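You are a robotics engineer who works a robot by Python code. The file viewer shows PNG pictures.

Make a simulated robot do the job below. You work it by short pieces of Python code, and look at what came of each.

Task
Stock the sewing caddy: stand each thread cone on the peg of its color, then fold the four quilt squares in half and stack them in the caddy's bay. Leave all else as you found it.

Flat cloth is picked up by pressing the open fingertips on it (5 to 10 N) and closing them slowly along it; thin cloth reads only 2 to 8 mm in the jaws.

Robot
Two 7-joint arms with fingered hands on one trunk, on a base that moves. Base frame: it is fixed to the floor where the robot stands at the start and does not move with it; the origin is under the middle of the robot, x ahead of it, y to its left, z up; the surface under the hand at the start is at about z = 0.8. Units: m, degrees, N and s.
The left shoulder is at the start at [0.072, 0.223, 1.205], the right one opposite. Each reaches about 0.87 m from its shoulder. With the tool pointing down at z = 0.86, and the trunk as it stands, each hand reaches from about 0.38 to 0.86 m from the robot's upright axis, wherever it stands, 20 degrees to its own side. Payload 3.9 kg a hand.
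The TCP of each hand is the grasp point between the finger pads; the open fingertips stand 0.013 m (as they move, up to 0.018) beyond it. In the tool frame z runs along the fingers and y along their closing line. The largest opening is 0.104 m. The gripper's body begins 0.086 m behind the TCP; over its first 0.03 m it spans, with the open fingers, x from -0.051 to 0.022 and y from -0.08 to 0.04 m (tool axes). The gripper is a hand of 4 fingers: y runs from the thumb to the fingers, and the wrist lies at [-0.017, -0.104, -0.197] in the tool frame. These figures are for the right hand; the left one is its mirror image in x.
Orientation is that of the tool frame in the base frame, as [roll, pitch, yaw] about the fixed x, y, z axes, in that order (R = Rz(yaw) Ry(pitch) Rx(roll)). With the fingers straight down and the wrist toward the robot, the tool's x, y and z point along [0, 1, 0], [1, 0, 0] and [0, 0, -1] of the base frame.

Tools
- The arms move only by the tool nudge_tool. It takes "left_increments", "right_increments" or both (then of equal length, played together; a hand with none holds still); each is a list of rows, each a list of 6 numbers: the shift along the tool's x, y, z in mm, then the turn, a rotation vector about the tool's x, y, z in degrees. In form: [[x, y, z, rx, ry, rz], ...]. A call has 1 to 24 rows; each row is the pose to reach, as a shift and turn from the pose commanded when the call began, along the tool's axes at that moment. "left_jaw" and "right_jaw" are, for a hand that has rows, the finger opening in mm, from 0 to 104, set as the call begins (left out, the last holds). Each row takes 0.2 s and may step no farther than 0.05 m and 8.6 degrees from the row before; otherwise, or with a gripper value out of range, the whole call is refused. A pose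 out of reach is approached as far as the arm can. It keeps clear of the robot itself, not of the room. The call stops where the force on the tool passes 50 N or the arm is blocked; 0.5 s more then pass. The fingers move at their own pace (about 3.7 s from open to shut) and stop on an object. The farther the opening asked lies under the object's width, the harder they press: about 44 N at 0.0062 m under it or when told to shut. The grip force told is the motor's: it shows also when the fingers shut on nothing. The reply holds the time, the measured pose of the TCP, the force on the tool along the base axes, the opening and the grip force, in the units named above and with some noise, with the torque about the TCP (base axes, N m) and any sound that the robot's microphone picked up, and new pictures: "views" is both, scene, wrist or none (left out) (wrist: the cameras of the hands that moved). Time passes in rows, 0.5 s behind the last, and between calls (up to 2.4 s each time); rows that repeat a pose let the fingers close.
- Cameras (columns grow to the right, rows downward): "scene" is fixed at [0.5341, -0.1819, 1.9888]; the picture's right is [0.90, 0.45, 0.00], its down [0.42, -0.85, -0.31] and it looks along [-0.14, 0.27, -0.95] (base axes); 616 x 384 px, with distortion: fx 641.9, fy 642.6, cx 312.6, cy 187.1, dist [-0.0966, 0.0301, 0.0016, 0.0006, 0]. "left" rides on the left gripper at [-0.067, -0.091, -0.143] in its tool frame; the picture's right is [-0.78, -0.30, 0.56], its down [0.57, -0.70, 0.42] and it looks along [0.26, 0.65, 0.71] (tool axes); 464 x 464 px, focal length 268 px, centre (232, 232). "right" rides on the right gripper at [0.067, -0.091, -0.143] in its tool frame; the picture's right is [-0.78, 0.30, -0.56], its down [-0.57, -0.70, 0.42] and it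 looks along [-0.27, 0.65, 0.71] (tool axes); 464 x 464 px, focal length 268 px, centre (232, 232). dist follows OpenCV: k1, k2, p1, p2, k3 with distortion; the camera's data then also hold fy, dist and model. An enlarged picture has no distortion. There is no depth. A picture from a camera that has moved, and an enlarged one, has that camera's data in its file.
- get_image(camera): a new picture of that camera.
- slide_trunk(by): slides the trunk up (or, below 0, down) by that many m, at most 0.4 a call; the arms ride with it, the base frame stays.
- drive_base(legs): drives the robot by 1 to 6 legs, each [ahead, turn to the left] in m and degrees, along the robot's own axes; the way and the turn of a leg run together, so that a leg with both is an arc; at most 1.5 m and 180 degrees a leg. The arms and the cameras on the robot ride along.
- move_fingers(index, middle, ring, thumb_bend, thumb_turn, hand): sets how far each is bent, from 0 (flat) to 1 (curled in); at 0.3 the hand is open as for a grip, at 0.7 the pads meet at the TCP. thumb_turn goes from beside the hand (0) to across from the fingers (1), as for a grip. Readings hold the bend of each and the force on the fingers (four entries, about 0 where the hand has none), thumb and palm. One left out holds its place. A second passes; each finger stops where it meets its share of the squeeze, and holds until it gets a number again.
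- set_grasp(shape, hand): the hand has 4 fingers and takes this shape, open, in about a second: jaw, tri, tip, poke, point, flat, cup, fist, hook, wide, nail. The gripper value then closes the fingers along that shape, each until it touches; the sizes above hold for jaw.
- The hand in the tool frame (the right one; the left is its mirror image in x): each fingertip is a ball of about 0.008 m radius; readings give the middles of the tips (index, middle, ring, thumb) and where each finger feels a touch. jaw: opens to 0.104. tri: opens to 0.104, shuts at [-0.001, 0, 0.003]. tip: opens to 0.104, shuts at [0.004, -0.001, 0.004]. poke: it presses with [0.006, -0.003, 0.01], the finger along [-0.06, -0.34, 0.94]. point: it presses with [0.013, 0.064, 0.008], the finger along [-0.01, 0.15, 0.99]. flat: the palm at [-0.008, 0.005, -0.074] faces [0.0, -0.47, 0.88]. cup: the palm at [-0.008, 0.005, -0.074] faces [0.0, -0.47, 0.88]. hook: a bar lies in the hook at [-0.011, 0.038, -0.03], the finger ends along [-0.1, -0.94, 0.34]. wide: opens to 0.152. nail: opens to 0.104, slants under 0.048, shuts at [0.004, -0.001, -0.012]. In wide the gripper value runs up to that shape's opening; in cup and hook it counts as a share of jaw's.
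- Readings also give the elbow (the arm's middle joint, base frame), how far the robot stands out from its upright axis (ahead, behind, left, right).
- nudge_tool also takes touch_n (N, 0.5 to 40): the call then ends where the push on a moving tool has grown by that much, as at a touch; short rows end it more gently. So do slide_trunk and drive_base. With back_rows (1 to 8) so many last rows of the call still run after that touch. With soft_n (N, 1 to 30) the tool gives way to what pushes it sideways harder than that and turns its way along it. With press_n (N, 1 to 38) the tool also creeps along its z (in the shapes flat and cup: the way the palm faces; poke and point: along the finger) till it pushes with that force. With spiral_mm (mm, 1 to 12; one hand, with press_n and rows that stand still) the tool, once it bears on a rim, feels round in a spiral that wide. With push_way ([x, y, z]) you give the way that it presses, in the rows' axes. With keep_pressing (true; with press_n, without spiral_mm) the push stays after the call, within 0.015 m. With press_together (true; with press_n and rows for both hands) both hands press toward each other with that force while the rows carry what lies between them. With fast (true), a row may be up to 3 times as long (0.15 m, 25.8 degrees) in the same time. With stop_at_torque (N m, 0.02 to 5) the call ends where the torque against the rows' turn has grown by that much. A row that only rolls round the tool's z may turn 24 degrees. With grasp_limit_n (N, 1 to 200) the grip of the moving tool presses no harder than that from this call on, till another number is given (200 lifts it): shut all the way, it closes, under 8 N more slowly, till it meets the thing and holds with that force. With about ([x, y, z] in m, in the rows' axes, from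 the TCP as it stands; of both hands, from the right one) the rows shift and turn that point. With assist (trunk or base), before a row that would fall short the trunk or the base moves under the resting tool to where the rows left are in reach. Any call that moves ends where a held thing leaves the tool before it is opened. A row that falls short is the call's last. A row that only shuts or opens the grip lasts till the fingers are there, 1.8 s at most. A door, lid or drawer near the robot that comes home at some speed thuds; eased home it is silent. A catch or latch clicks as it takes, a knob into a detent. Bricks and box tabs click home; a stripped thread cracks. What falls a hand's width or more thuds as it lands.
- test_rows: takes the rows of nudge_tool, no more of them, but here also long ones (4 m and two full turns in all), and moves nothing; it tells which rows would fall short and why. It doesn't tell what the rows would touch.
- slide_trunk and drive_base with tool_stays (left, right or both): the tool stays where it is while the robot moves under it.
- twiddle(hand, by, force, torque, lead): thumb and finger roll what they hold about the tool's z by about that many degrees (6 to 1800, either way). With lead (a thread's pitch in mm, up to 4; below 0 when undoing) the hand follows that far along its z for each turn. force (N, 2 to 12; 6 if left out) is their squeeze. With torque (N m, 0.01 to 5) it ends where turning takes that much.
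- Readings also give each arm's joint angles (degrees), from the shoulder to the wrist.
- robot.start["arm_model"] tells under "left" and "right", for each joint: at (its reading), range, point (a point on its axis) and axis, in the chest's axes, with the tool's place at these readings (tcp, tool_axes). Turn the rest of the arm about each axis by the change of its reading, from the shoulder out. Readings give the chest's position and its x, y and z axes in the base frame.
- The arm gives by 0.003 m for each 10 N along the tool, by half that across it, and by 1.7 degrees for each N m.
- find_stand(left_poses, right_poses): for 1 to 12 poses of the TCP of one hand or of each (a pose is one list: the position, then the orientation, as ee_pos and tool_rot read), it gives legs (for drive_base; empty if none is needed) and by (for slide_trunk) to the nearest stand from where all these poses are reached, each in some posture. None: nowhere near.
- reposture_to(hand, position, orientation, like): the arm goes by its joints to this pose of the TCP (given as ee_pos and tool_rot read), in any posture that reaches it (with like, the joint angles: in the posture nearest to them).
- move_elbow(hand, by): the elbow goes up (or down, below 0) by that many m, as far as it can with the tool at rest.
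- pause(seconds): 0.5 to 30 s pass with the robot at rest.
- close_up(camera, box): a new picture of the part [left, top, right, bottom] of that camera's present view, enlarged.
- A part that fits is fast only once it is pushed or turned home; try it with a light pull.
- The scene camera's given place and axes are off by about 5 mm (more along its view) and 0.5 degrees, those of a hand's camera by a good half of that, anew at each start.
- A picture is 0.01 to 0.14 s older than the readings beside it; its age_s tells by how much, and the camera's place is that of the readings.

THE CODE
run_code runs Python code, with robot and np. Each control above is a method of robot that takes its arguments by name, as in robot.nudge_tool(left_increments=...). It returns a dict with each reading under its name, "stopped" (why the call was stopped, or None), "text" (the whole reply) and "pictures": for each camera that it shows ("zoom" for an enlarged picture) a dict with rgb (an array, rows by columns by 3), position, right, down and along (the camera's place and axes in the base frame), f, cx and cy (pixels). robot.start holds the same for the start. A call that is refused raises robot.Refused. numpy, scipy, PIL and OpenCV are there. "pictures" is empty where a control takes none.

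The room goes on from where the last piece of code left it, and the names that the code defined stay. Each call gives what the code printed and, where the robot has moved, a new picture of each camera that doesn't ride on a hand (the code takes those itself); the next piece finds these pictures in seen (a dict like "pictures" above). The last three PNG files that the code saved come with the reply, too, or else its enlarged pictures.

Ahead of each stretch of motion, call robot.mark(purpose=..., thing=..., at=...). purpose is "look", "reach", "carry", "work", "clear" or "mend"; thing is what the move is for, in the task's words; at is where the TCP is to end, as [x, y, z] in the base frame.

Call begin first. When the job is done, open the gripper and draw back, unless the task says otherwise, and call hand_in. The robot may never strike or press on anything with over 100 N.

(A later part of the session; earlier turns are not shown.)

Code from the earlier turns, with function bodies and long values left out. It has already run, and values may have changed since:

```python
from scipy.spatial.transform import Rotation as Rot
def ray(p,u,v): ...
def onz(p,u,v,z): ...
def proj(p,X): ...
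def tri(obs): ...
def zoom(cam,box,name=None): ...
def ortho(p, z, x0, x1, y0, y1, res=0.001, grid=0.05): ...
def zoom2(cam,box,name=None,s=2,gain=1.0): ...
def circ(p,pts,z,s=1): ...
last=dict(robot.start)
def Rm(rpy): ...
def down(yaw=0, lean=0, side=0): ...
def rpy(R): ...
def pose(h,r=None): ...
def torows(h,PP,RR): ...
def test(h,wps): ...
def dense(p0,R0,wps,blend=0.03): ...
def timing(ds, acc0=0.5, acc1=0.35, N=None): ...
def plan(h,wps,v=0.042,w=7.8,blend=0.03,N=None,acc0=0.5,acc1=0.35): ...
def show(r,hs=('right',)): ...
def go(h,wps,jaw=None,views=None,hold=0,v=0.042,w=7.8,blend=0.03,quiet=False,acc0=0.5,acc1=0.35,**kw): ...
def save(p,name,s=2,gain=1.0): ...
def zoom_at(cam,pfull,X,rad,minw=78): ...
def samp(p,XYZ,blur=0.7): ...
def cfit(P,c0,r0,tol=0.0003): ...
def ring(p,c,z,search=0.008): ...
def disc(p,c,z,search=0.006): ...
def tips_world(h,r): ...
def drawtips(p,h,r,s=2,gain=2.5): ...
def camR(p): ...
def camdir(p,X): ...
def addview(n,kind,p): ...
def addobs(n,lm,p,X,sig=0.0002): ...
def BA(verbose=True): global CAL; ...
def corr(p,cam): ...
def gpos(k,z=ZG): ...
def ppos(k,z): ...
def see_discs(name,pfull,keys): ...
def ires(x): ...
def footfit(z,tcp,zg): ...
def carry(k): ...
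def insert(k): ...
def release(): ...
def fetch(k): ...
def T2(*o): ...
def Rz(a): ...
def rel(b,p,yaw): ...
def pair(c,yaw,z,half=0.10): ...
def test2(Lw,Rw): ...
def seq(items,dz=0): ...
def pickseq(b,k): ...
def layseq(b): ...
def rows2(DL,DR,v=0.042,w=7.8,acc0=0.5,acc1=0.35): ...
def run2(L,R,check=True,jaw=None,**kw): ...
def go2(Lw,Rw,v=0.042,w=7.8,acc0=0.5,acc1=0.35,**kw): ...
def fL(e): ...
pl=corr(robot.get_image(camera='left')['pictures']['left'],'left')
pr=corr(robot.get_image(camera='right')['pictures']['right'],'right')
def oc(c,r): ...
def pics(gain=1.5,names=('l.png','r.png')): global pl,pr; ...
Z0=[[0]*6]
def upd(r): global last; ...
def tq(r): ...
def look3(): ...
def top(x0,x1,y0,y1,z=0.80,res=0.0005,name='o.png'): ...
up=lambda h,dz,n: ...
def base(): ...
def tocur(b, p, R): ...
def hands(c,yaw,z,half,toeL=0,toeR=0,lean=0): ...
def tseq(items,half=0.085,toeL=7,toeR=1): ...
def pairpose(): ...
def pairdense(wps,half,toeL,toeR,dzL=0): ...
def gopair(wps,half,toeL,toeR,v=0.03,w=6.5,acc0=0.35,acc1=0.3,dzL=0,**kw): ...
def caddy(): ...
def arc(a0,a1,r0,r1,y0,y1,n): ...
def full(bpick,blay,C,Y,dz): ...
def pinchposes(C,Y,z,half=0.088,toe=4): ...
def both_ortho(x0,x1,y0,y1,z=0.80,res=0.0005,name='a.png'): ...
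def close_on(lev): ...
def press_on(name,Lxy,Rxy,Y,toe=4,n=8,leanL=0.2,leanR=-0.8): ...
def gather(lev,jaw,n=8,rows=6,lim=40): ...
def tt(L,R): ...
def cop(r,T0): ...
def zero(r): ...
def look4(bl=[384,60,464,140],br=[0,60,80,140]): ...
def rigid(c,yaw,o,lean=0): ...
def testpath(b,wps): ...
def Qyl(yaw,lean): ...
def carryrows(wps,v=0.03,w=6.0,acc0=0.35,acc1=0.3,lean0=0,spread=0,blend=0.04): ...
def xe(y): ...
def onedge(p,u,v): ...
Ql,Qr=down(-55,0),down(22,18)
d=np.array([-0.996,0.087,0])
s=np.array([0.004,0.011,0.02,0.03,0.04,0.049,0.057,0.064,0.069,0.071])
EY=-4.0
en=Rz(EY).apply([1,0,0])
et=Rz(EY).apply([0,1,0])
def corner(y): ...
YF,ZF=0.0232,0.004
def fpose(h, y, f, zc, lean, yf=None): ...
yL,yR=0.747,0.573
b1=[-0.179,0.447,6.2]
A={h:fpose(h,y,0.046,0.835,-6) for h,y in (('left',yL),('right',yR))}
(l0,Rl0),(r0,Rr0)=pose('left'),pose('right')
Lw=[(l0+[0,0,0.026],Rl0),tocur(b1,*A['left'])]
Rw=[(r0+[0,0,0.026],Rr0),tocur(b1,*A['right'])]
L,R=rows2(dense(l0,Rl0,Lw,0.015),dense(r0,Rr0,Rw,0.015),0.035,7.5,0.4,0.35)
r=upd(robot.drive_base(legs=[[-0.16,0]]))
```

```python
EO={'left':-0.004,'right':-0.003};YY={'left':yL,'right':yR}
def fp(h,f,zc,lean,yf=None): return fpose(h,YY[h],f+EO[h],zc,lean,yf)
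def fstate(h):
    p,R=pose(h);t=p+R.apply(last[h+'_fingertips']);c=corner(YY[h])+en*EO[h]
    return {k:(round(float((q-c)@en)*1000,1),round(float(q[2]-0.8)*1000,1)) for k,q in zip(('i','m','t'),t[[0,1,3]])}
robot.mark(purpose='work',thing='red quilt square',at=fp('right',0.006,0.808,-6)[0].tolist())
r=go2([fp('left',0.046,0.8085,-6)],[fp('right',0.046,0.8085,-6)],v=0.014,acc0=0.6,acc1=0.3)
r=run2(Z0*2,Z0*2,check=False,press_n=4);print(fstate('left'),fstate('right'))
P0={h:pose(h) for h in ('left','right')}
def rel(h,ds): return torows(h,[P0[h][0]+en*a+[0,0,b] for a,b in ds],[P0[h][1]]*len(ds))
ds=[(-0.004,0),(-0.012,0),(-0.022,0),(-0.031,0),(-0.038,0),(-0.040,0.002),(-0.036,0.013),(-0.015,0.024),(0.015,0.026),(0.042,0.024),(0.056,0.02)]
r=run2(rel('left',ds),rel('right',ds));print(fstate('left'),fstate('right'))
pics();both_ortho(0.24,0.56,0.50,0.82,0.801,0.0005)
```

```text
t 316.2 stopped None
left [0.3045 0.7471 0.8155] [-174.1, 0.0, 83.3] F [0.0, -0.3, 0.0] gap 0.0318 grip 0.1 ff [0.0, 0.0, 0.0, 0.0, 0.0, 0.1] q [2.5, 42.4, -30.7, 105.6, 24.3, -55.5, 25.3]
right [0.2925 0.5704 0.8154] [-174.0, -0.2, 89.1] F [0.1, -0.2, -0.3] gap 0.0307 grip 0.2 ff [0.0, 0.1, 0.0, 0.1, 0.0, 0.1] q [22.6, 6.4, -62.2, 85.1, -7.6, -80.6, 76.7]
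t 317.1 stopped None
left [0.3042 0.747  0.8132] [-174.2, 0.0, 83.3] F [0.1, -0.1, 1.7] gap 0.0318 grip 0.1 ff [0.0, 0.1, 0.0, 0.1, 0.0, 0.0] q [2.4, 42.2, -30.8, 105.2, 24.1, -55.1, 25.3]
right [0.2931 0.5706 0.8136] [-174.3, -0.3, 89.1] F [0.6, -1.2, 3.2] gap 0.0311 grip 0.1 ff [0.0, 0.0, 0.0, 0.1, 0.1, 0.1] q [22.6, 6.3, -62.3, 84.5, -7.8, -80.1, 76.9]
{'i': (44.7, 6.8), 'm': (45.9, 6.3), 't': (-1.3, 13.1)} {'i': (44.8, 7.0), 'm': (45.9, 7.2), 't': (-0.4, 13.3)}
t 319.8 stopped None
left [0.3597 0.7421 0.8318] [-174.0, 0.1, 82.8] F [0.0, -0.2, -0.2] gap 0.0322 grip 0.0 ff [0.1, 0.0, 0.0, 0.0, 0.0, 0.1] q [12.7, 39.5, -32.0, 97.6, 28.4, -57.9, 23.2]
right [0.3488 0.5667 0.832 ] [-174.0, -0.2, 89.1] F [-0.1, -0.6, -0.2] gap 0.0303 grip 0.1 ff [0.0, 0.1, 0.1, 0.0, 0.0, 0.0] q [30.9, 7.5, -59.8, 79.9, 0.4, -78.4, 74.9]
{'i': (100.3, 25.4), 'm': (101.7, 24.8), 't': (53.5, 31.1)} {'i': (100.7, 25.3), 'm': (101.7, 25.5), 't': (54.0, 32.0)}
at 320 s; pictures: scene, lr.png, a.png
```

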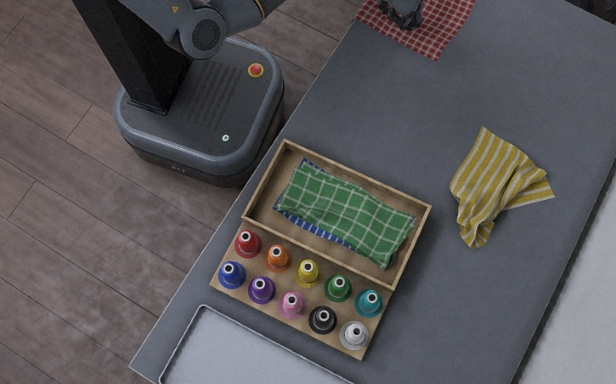

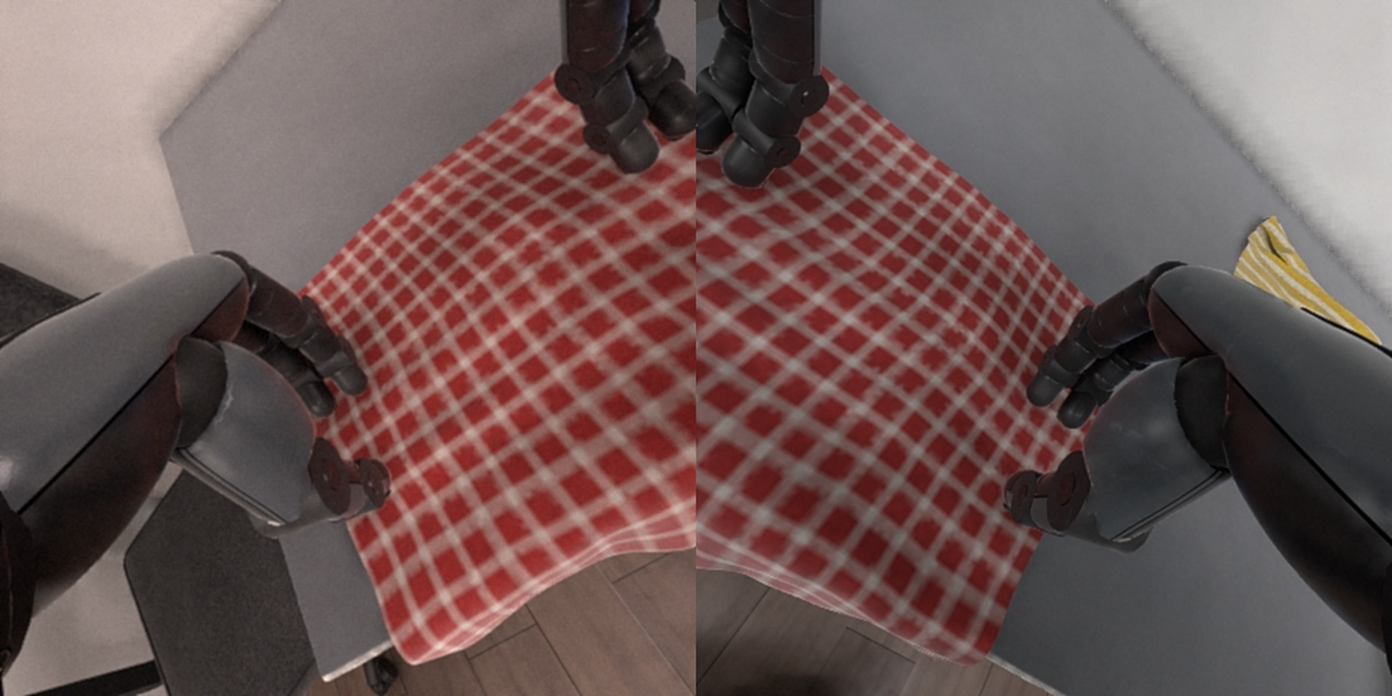

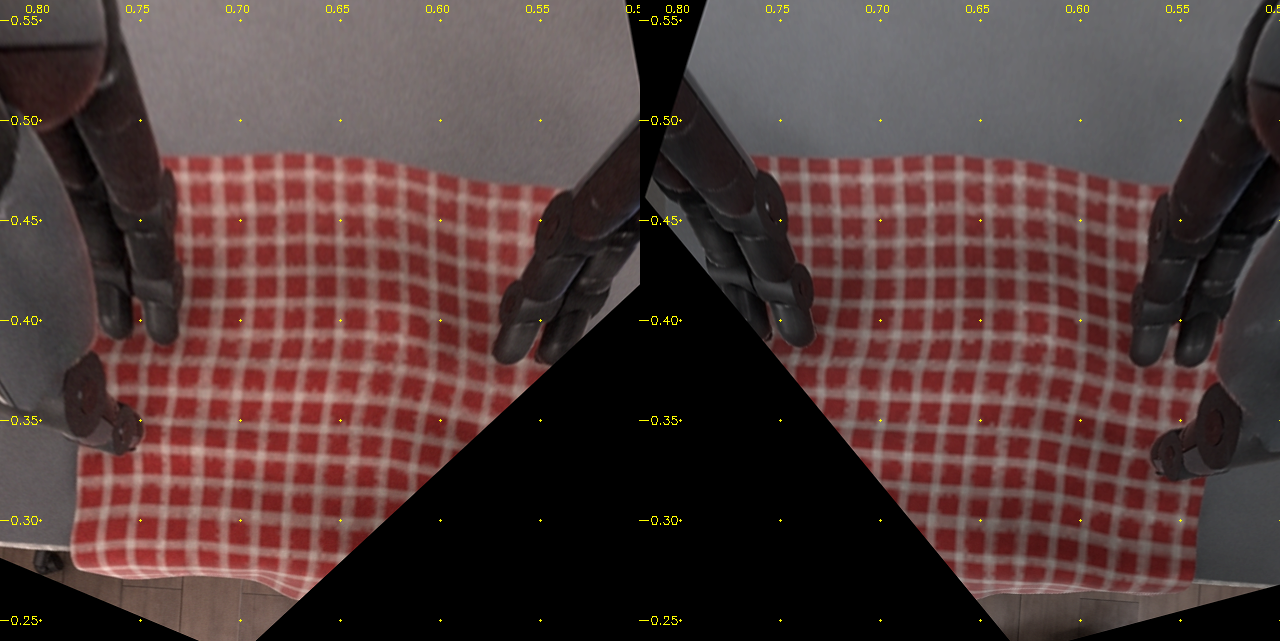

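```python
EO={'left':-0.0015,'right':-0.001}
robot.mark(purpose='work',thing='red quilt square',at=fp('right',0.028,0.807,30)[0].tolist())
r=go2([fp('left',0.104,0.807,-6)],[fp('right',0.1015,0.8072,-6)],v=0.012,acc0=0.6,acc1=0.3)
r=run2(Z0*2,Z0*2,check=False,press_n=4.5);print(fstate('left'),fstate('right'))
def frows(h,seq,yf=None):
    # seq of (f, dz, lean), relative to the present (pressed) state so that the preload is kept
    s=fstate(h);f0=(s['i'][0]+s['m'][0])/2000;p0,R0=pose(h);l0_=np.degrees(np.arcsin(R0.apply([0,0,1])@en))
    F0=p0+R0.apply([0,yf or YF,ZF]);PP=[];RR=[]
    for f,dz,l in seq:
        Q=Rot.from_rotvec(-et*np.radians(l-l0_))*R0;F=F0+en*(f-f0)+[0,0,dz];PP.append(F-Q.apply([0,yf or YF,ZF]));RR.append(Q)
    return torows(h,PP,RR)
seq=[(0.098,0,-6),(0.089,0,-6),(0.077,0,-6),(0.064,0,-6),(0.051,0,-6),(0.041,0,-5.5),(0.034,0,-3),(0.031,0,2),(0.030,0,9),(0.029,0,16),(0.0285,0,23),(0.028,0,28),(0.028,0,30)]
r=run2(frows('left',seq),frows('right',seq));print(fstate('left'),fstate('right'));tq(r)
pics();look3()
```

```text
t 320.9 stopped None
left [0.3647 0.7434 0.8139] [-174.1, 0.0, 83.4] F [0.6, -0.4, 0.1] gap 0.0322 grip 0.1 ff [0.0, 0.0, 0.0, 0.1, 0.0, 0.1] q [13.3, 37.8, -33.0, 93.7, 27.3, -55.4, 23.0]
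right [0.3502 0.5663 0.8141] [-174.1, -0.2, 89.1] F [0.1, -0.4, 0.4] gap 0.0303 grip 0.0 ff [0.0, 0.1, 0.1, 0.0, 0.0, 0.1] q [30.7, 6.8, -60.6, 76.5, -0.3, -75.4, 75.8]
t 321.6 stopped None
left [0.3654 0.7434 0.8134] [-174.4, 0.0, 83.4] F [0.7, 0.3, 4.0] gap 0.0322 grip 0.0 ff [0.1, 0.1, 0.0, 0.0, 0.1, 0.0] q [13.4, 37.7, -33.0, 93.3, 27.2, -54.9, 23.0]
right [0.3502 0.5663 0.8137] [-174.3, -0.3, 89.1] F [0.2, -1.1, 3.0] gap 0.0311 grip 0.1 ff [0.1, 0.0, 0.0, 0.0, 0.1, 0.0] q [30.7, 6.7, -60.6, 76.3, -0.5, -75.2, 75.9]
{'i': (103.5, 7.1), 'm': (104.7, 6.6), 't': (56.6, 12.5)} {'i': (100.1, 7.1), 'm': (101.2, 7.3), 't': (53.4, 13.6)}
t 324.6 stopped None
left [0.2885 0.7481 0.7978] [150.2, -1.7, 83.8] F [0.4, 0.0, 3.2] gap 0.0333 grip 0.1 ff [0.0, 0.1, 0.1, 0.0, 0.0, 0.0] q [-21.0, 22.2, -17.9, 98.2, -8.6, -5.4, 22.8]
right [0.2775 0.5716 0.7994] [150.3, 1.9, 88.8] F [-1.2, -0.2, 2.4] gap 0.03 grip 0.1 ff [0.0, 0.0, 0.1, 0.1, 0.0, 0.0] q [21.9, 8.2, -83.2, 72.7, -45.1, -80.1, 108.0]
{'i': (25.7, 6.4), 'm': (27.6, 7.0), 't': (-15.3, -17.4)} {'i': (26.3, 6.6), 'm': (27.8, 7.5), 't': (-14.7, -15.2)}
{'left_wrist_torque': [0.03, -0.05, 0.05], 'left_fingertips': [[-0.0083, 0.023, 0.003], [0.0116, 0.024, 0.0035], [0.0296, -0.0069, -0.0541], [0.0001, -0.0249, 0.0033]], 'right_wrist_torque': [0.04, -0.02, 0.07], 'right_fingertips': [[0.009, 0.0222, 0.004], [-0.0105, 0.0228, 0.0041], [-0.0294, -0.0071, -0.0539], [0.0004, -0.0248, 0.0026]]}
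at 325 s; pictures: scene, lr.png, a.png
```

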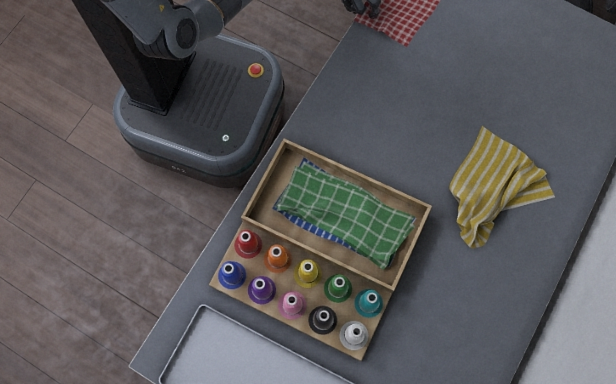

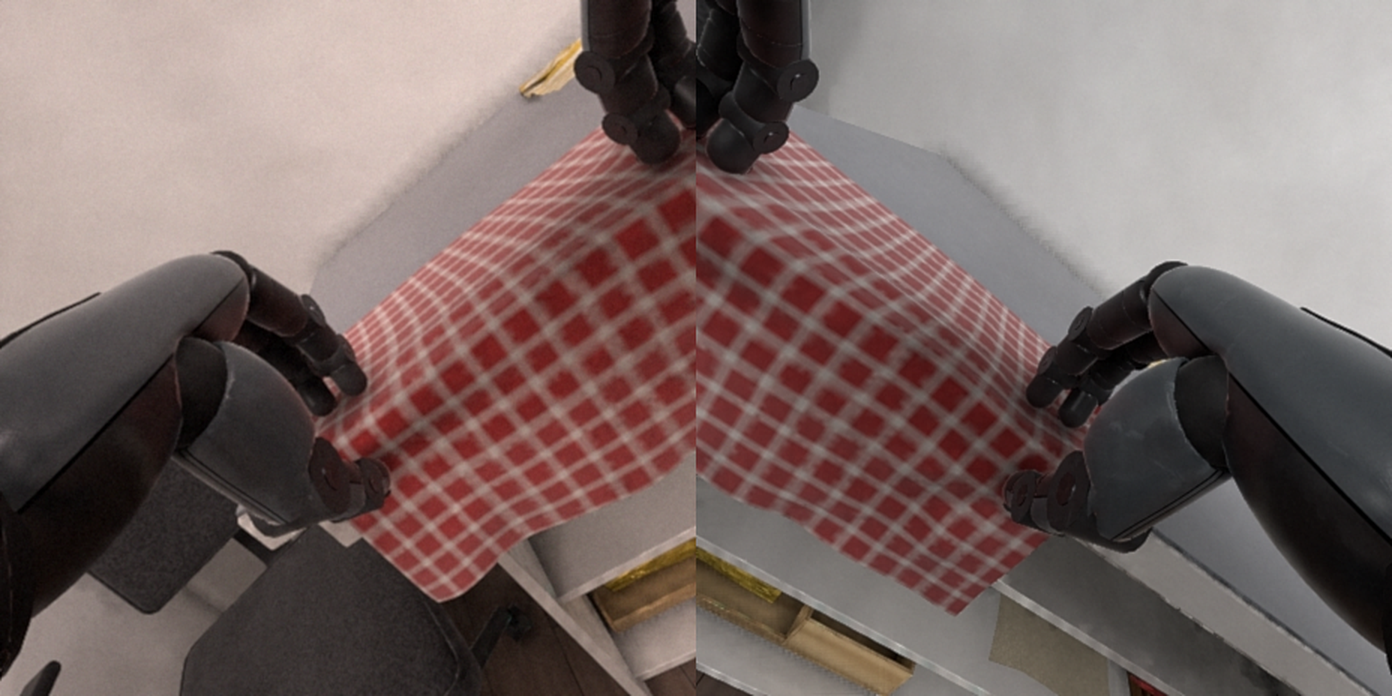

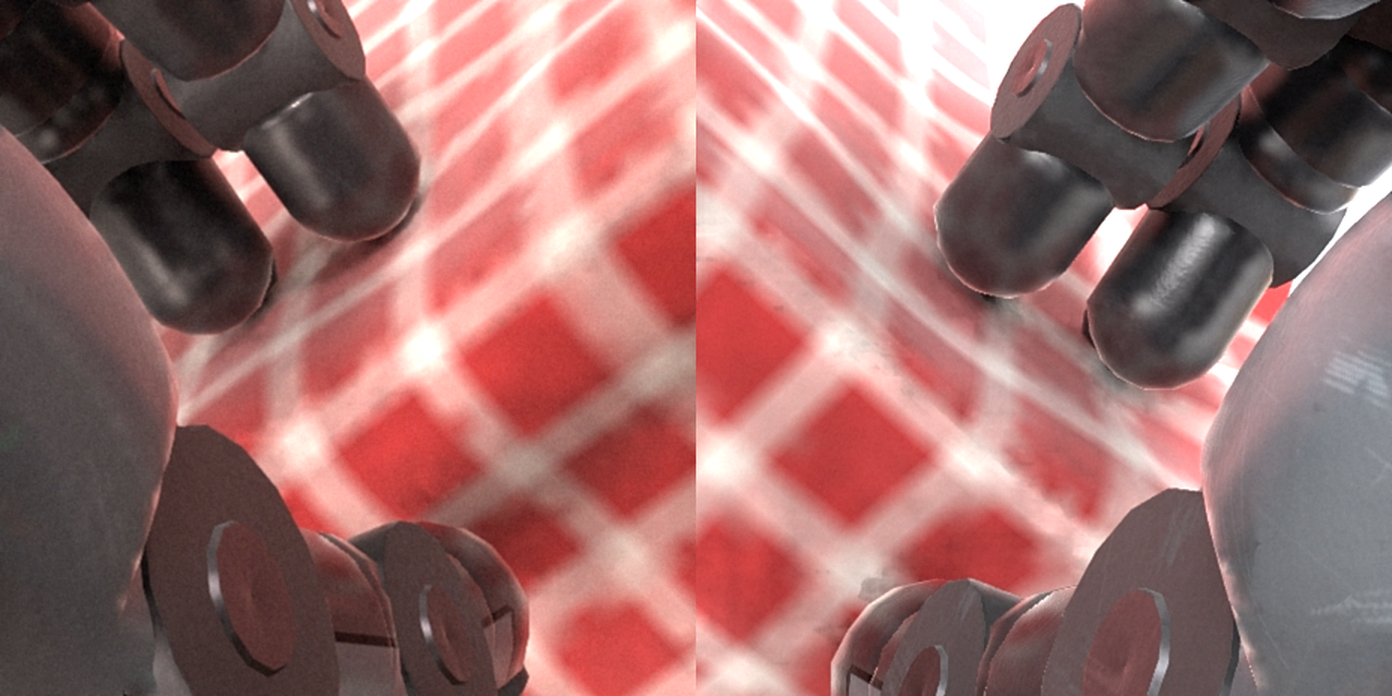

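```python
zc=top(0.24,0.46,0.48,0.70,0.801,0.0004)
both_ortho(0.26,0.46,0.50,0.82,0.801,0.0005)
for p,u,v in [(pl,440,602),(pr,958-696,615)]: print(onedge(p,u/1.5,v/1.5))
```

```text
[0.2878 0.7834 0.6807]
[0.2707 0.5384 0.6887]
at 325 s; pictures: o.png, a.png
```

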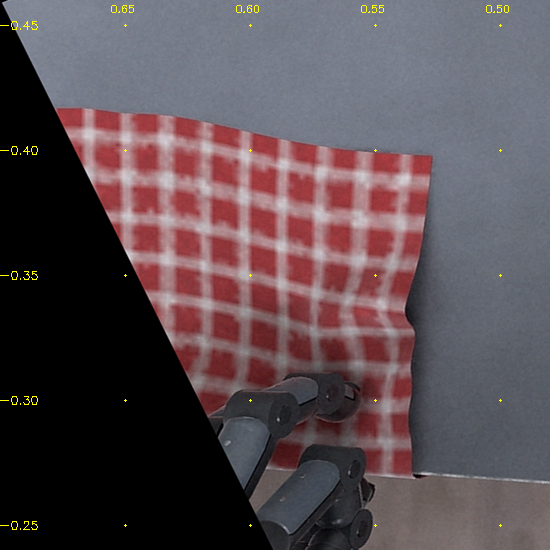

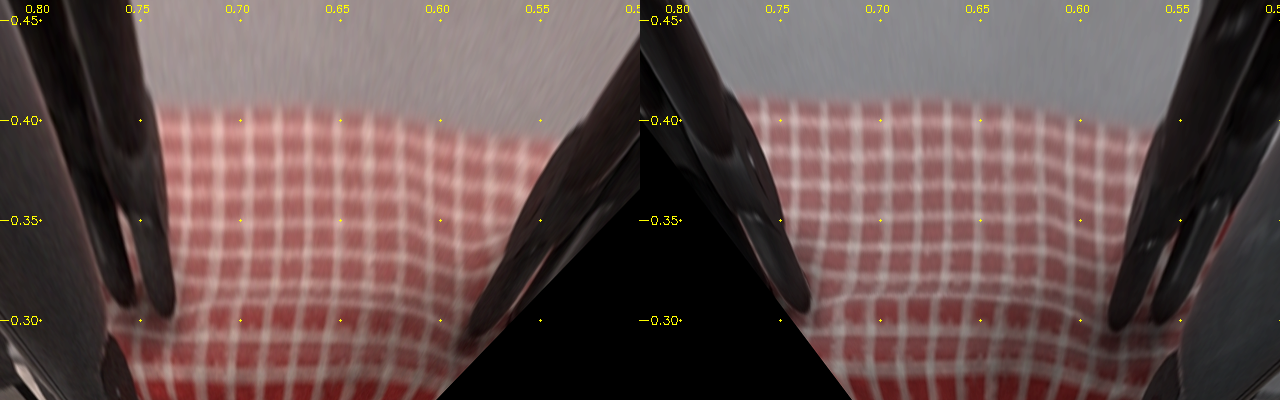

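```python
def erows(h,seq):
    # seq of (d inward, dz, d lean) of the TCP from the present pose
    p0,R0=pose(h)
    return torows(h,[p0+en*a+[0,0,b] for a,b,c in seq],[Rot.from_rotvec(-et*np.radians(c))*R0 for a,b,c in seq])
robot.mark(purpose='work',thing='red quilt square',at=(pose('right')[0]-en*0.012+[0,0,0.007]).tolist())
seq=[(0,0,0)]*2+[(-0.011*u,0.0065*u,10*u) for u in np.linspace(0.1,0.6,6)]
r=run2(erows('left',seq),erows('right',seq),check=False,jaw=0,grasp_limit_n=10);print(fstate('left'),fstate('right'));tq(r)
pics();look3()
```

```text
t 327.7 stopped None
left [0.2821 0.7492 0.8018] [144.4, -2.0, 84.0] F [-1.2, -1.7, 2.3] gap 0.0122 grip 4.3 ff [0.1, 0.1, 0.0, 0.1, 0.2, 0.1] q [-23.4, 18.6, -15.4, 96.5, -9.7, 3.3, 19.8]
right [0.2699 0.5723 0.803 ] [144.0, 2.2, 88.5] F [-2.8, 0.6, 3.1] gap 0.0107 grip 6.9 ff [0.0, 0.0, 0.1, 0.0, 0.3, 0.1] q [21.7, 7.0, -86.0, 69.1, -50.8, -83.1, 112.3]
{'i': (9.3, 4.8), 'm': (14.2, 10.0), 't': (-8.5, -5.0)} {'i': (8.8, 5.7), 'm': (10.4, 8.8), 't': (-10.3, -5.5)}
{'left_wrist_torque': [-0.04, -0.02, 0.04], 'left_fingertips': [[-0.0076, 0.0112, 0.004], [0.0113, 0.0173, 0.0028], [0.0301, -0.0059, -0.0596], [0.0004, -0.0094, 0.0016]], 'right_wrist_torque': [0.05, 0.08, 0.08], 'right_fingertips': [[0.0074, 0.0109, 0.0042], [-0.0115, 0.0129, 0.0027], [-0.0302, -0.0063, -0.0617], [0.0007, -0.0116, 0.0021]]}
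at 328 s; pictures: scene, lr.png, a.png
```

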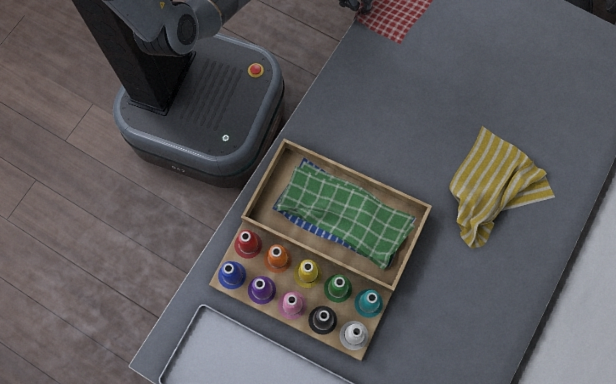

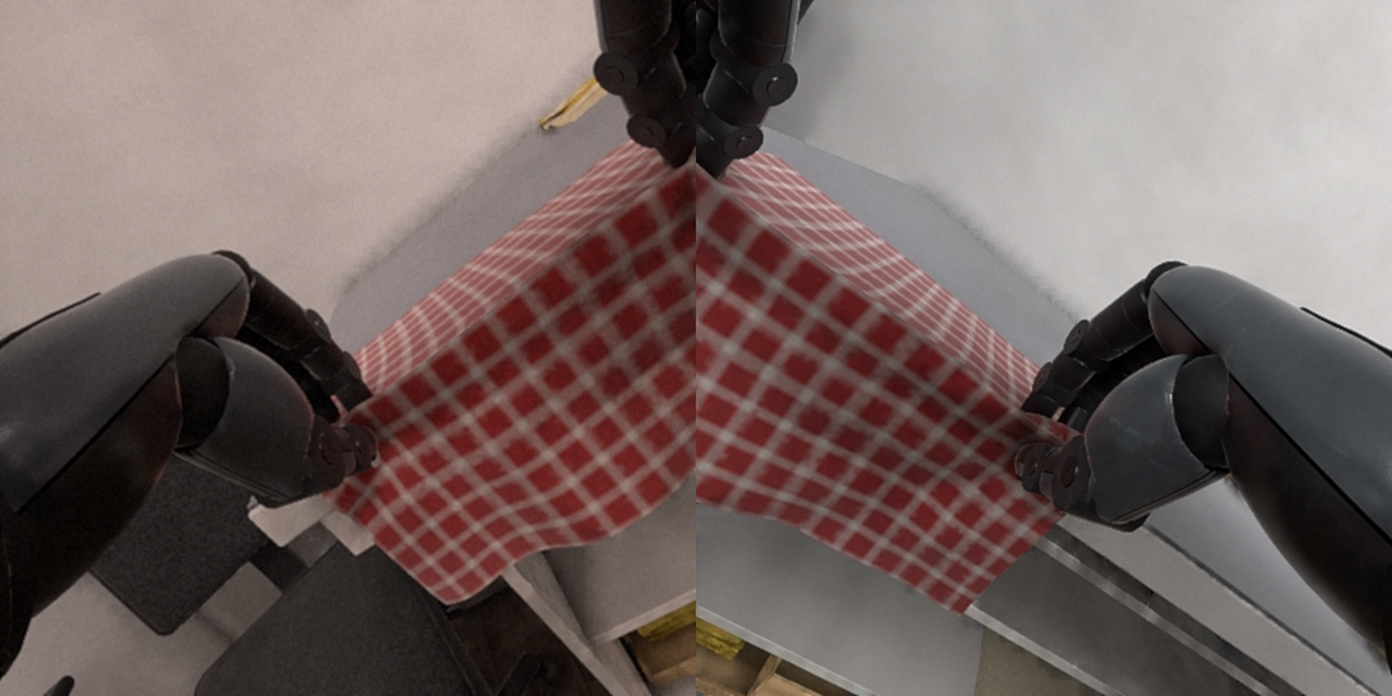

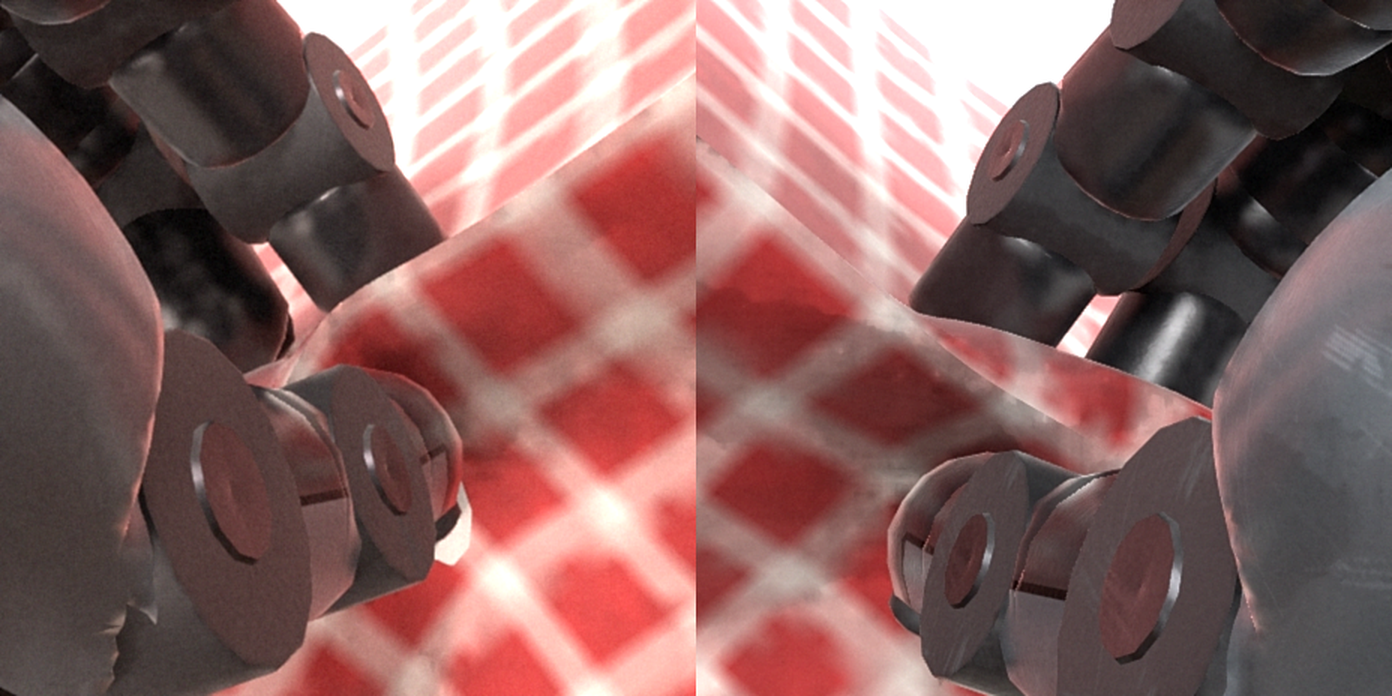

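```python
seq=[(-0.011*u,0.0065*u+0.002*max(0,u-0.4),10*min(u,0.5)) for u in (0.12,0.25,0.38,0.52,0.68,0.85)]
r=run2(erows('left',seq),erows('right',seq),check=False);print(fstate('left'),fstate('right'));tq(r)
pics();look3()
```

```text
t 330.3 stopped None
left [0.2736 0.7499 0.8068] [139.6, -2.0, 84.0] F [-0.1, -1.0, 0.0] gap 0.0048 grip 9.9 ff [0.0, 0.0, 0.0, 0.1, 0.0, 0.0] q [-25.6, 16.4, -13.9, 95.7, -9.8, 10.5, 17.6]
right [0.263  0.5726 0.8077] [139.1, 2.5, 87.9] F [-0.3, 0.1, 0.7] gap 0.0059 grip 10.0 ff [0.1, 0.0, 0.1, 0.0, 0.0, 0.0] q [21.3, 5.7, -87.9, 66.5, -54.9, -86.3, 114.8]
{'i': (-1.3, 9.2), 'm': (1.3, 13.7), 't': (-12.8, 3.2)} {'i': (-0.4, 10.6), 'm': (-1.0, 12.5), 't': (-13.0, 2.8)}
{'left_wrist_torque': [-0.02, -0.02, 0.03], 'left_fingertips': [[-0.0083, 0.0089, 0.004], [0.0113, 0.0128, 0.0023], [0.0303, -0.0036, -0.0645], [0.0001, -0.0042, 0.0011]], 'right_wrist_torque': [0.02, 0.07, 0.09], 'right_fingertips': [[0.0083, 0.0089, 0.0034], [-0.0114, 0.0086, 0.0018], [-0.0298, -0.004, -0.0635], [0.0005, -0.0062, 0.0011]]}
at 331 s; pictures: scene, lr.png, a.png
```

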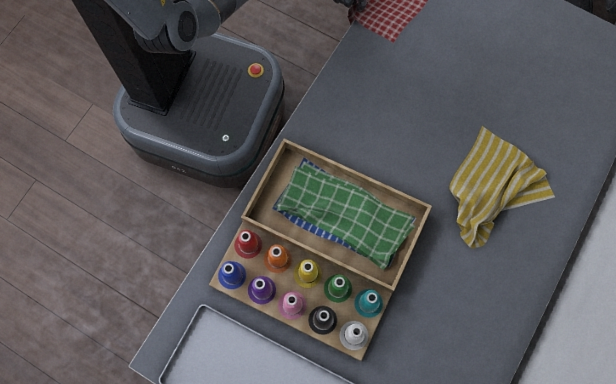

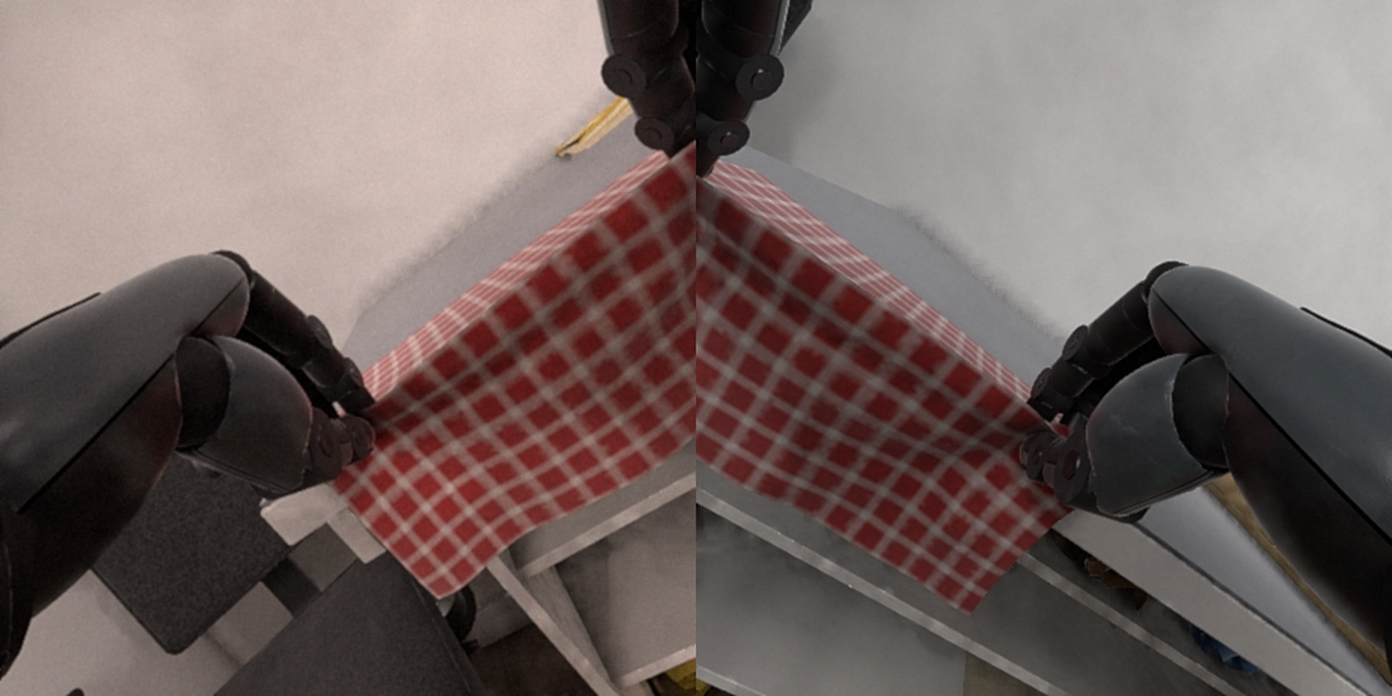

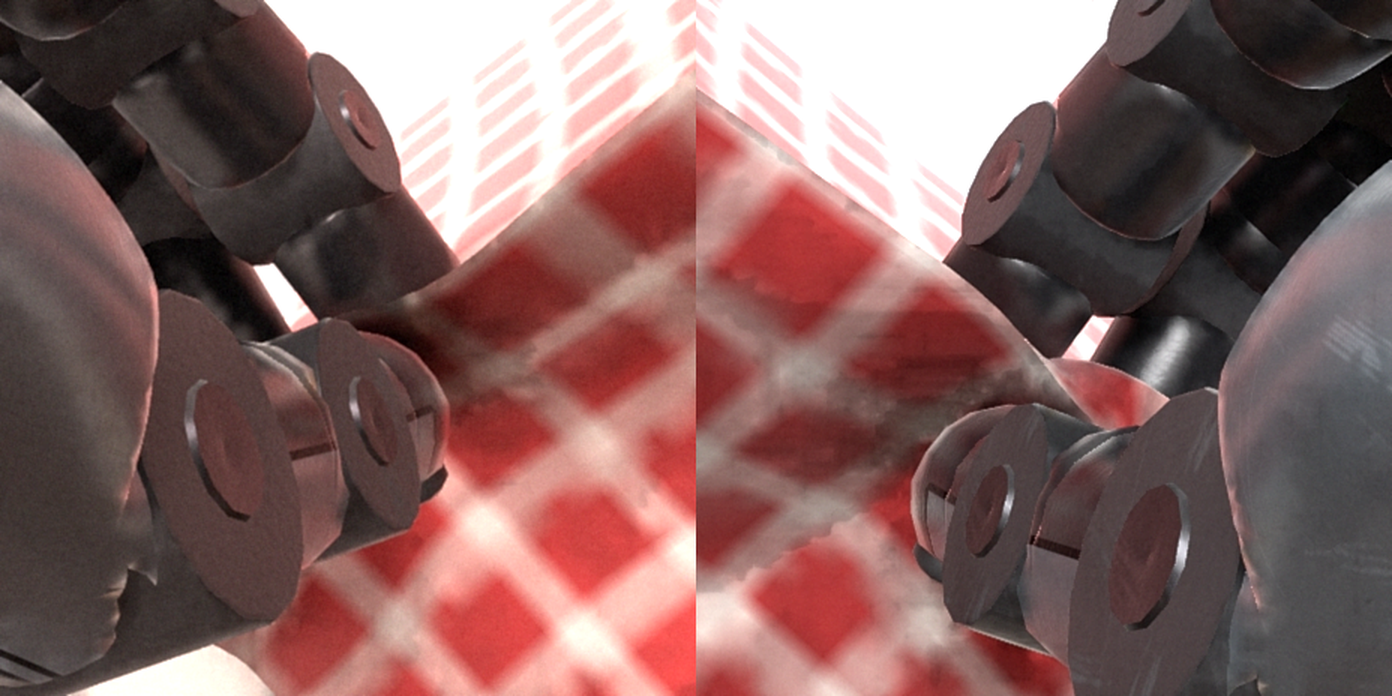

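```python
def erows2(h,seq):
    p0,R0=pose(h);s=-1 if h=='left' else 1
    return torows(h,[p0+en*a+[0,0,b]+et*s*d for a,b,c,d in seq],[Rot.from_rotvec(-et*np.radians(c))*R0 for a,b,c,d in seq])
robot.mark(purpose='work',thing='red quilt square',at=[0.285,0.575,0.94])
seq=[(0.0,0.004,0,0.001),(0.001,0.011,-2,0.002),(0.003,0.021,-5,0.003),(0.005,0.032,-9,0.0035),(0.007,0.042,-12,0.0035)]
r=run2(erows2('left',seq),erows2('right',seq));tq(r)
pics();look3()
```

```text
t 332.3 stopped None
left [0.2803 0.7459 0.8488] [151.4, -1.6, 83.9] F [0.1, -0.4, -0.1] gap 0.0056 grip 9.8 ff [0.1, 0.0, 0.0, 0.1, 0.0, 0.1] q [-24.1, 28.1, -18.5, 110.3, -7.6, -14.1, 26.3]
right [0.2696 0.5755 0.85  ] [151.1, 2.3, 88.4] F [-0.4, -0.4, 0.4] gap 0.0052 grip 9.9 ff [0.0, 0.0, 0.1, 0.0, 0.0, 0.0] q [21.8, 9.8, -81.2, 83.6, -43.4, -85.7, 99.9]
{'left_wrist_torque': [0.0, -0.01, 0.02], 'left_fingertips': [[-0.0083, 0.0089, 0.004], [0.0113, 0.0128, 0.0023], [0.0303, -0.0036, -0.0645], [0.0001, -0.0043, 0.0006]], 'right_wrist_torque': [0.02, 0.01, 0.06], 'right_fingertips': [[0.0068, 0.0085, 0.004], [-0.0101, 0.0087, 0.002], [-0.0298, -0.004, -0.0635], [0.0004, -0.0072, 0.0009]]}
at 332 s; pictures: scene, lr.png, a.png
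```

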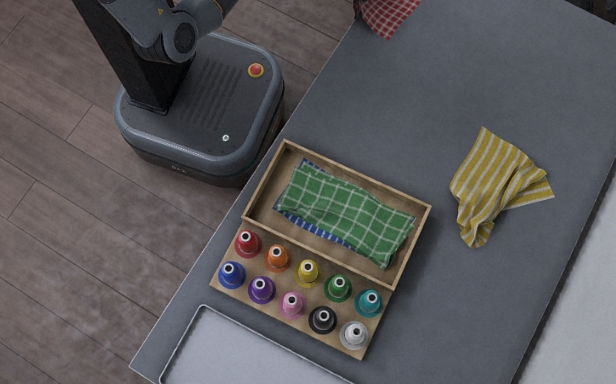

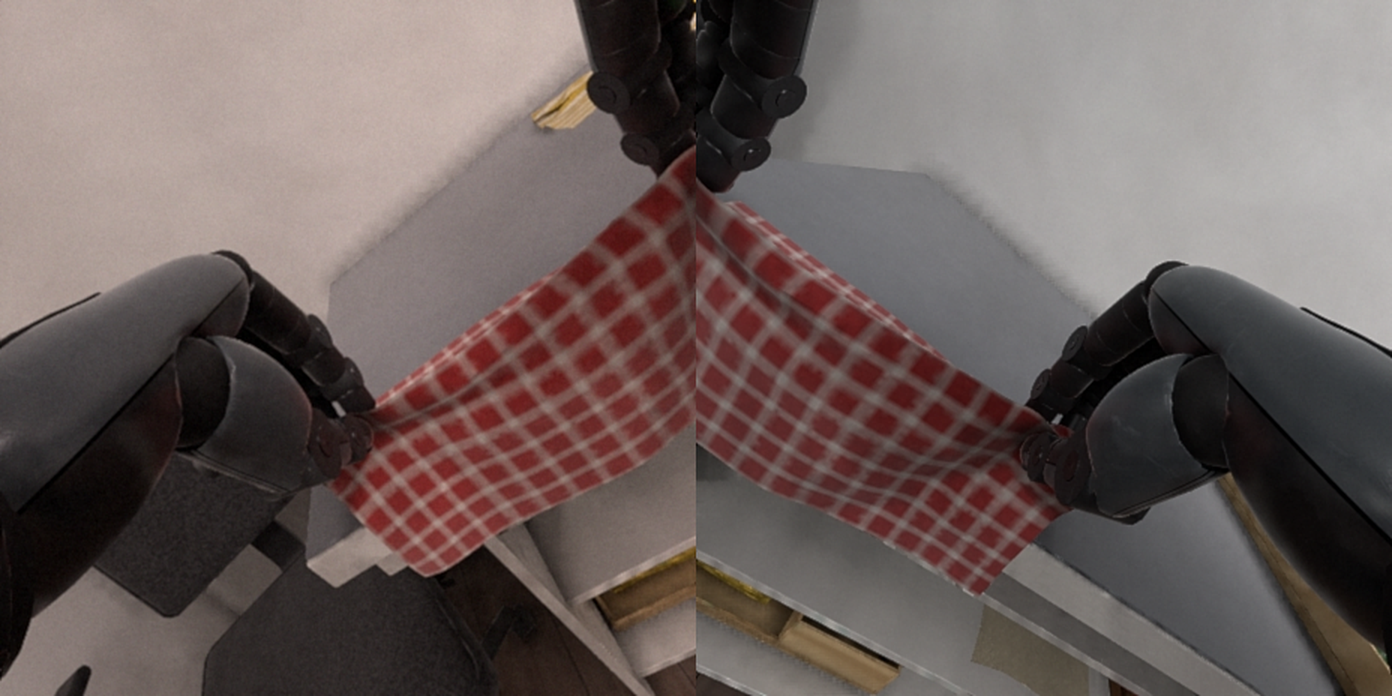

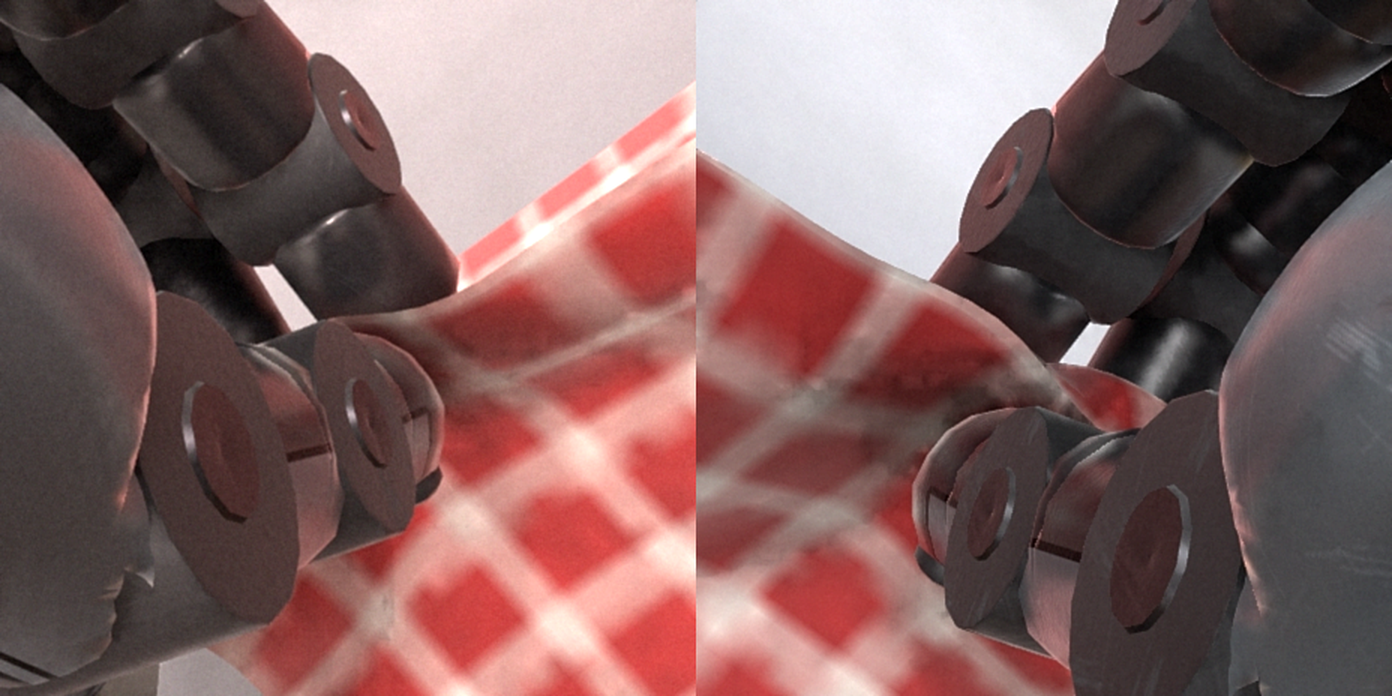

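```python
seq=[(0.001,0.006,-1.5,0),(0.003,0.018,-4.5,0),(0.006,0.035,-8.5,0),(0.009,0.054,-12.5,0),(0.013,0.072,-16,0),(0.02,0.087,-19,0),(0.03,0.097,-21,0),(0.04,0.102,-22,0),(0.046,0.103,-22.5,0)]
r=run2(erows2('left',seq),erows2('right',seq));tq(r)
pics();look3()
c0,y0,h0=pairpose();print(c0,y0,h0)
(l0,Rl0),(r0,Rr0)=pose('left'),pose('right');Q0=Qyl(y0,6)
oL=(Q0.inv().apply(l0-c0),Q0.inv()*Rl0);oR=(Q0.inv().apply(r0-c0),Q0.inv()*Rr0)
wps=[((0.52,0.29,0.95),-62,5),((0.440,0.285,0.935),-84,7),((0.434,0.25,0.90),-88,6),((0.434,0.18,0.89),-89,2),((0.434,0.13,0.872),-89,-4),((0.434,0.095,0.852),-89,-6)]
for b in ([0.04,0.402,-29.6],[0.02,0.408,-29.6],[0.0,0.412,-29.6],[0.02,0.40,-36]):
    print(b,testpath(b,wps))
```

```text
t 334.7 stopped None
left [0.3254 0.7426 0.9521] [173.8, -0.6, 83.2] F [0.4, -0.2, 0.2] gap 0.0056 grip 9.8 ff [0.1, 0.0, 0.0, 0.0, 0.0, 0.1] q [1.1, 51.6, -23.3, 123.6, 25.0, -58.0, 32.1]
right [0.316  0.5715 0.9526] [173.7, 0.9, 89.1] F [-0.2, -0.5, 0.2] gap 0.0052 grip 9.9 ff [0.0, 0.0, 0.1, 0.0, 0.0, 0.0] q [27.2, 6.7, -59.8, 99.9, -15.3, -94.3, 71.9]
{'left_wrist_torque': [0.03, 0.07, 0.01], 'left_fingertips': [[-0.0083, 0.0089, 0.004], [0.0113, 0.0128, 0.0023], [0.0303, -0.0036, -0.0645], [0.0001, -0.0043, 0.0006]], 'right_wrist_torque': [0.04, -0.01, 0.04], 'right_fingertips': [[0.0068, 0.0085, 0.004], [-0.0101, 0.0087, 0.002], [-0.0298, -0.004, -0.0635], [0.0004, -0.0072, 0.0009]]}
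[0.3207 0.6571 0.9524] -3.1445905862153887 0.08567900851433799
[0.04, 0.402, -29.6] right hand would fall short: row 2, 3 (row 2: joint 6, 7 at its end (1 is at the shoulder); short by 0.015 m and 4.0 degrees; another posture of the arm reaches the last 
[0.02, 0.408, -29.6] right hand would fall short: row 2, 3 (row 2: joint 6, 7 at its end (1 is at the shoulder); short by 0.005 m and 1.0 degrees; another posture of the arm reaches the last 
[0.0, 0.412, -29.6] every row is in reach
[0.02, 0.4, -36] every row is in reach
at 335 s; pictures: scene, lr.png, a.png
```

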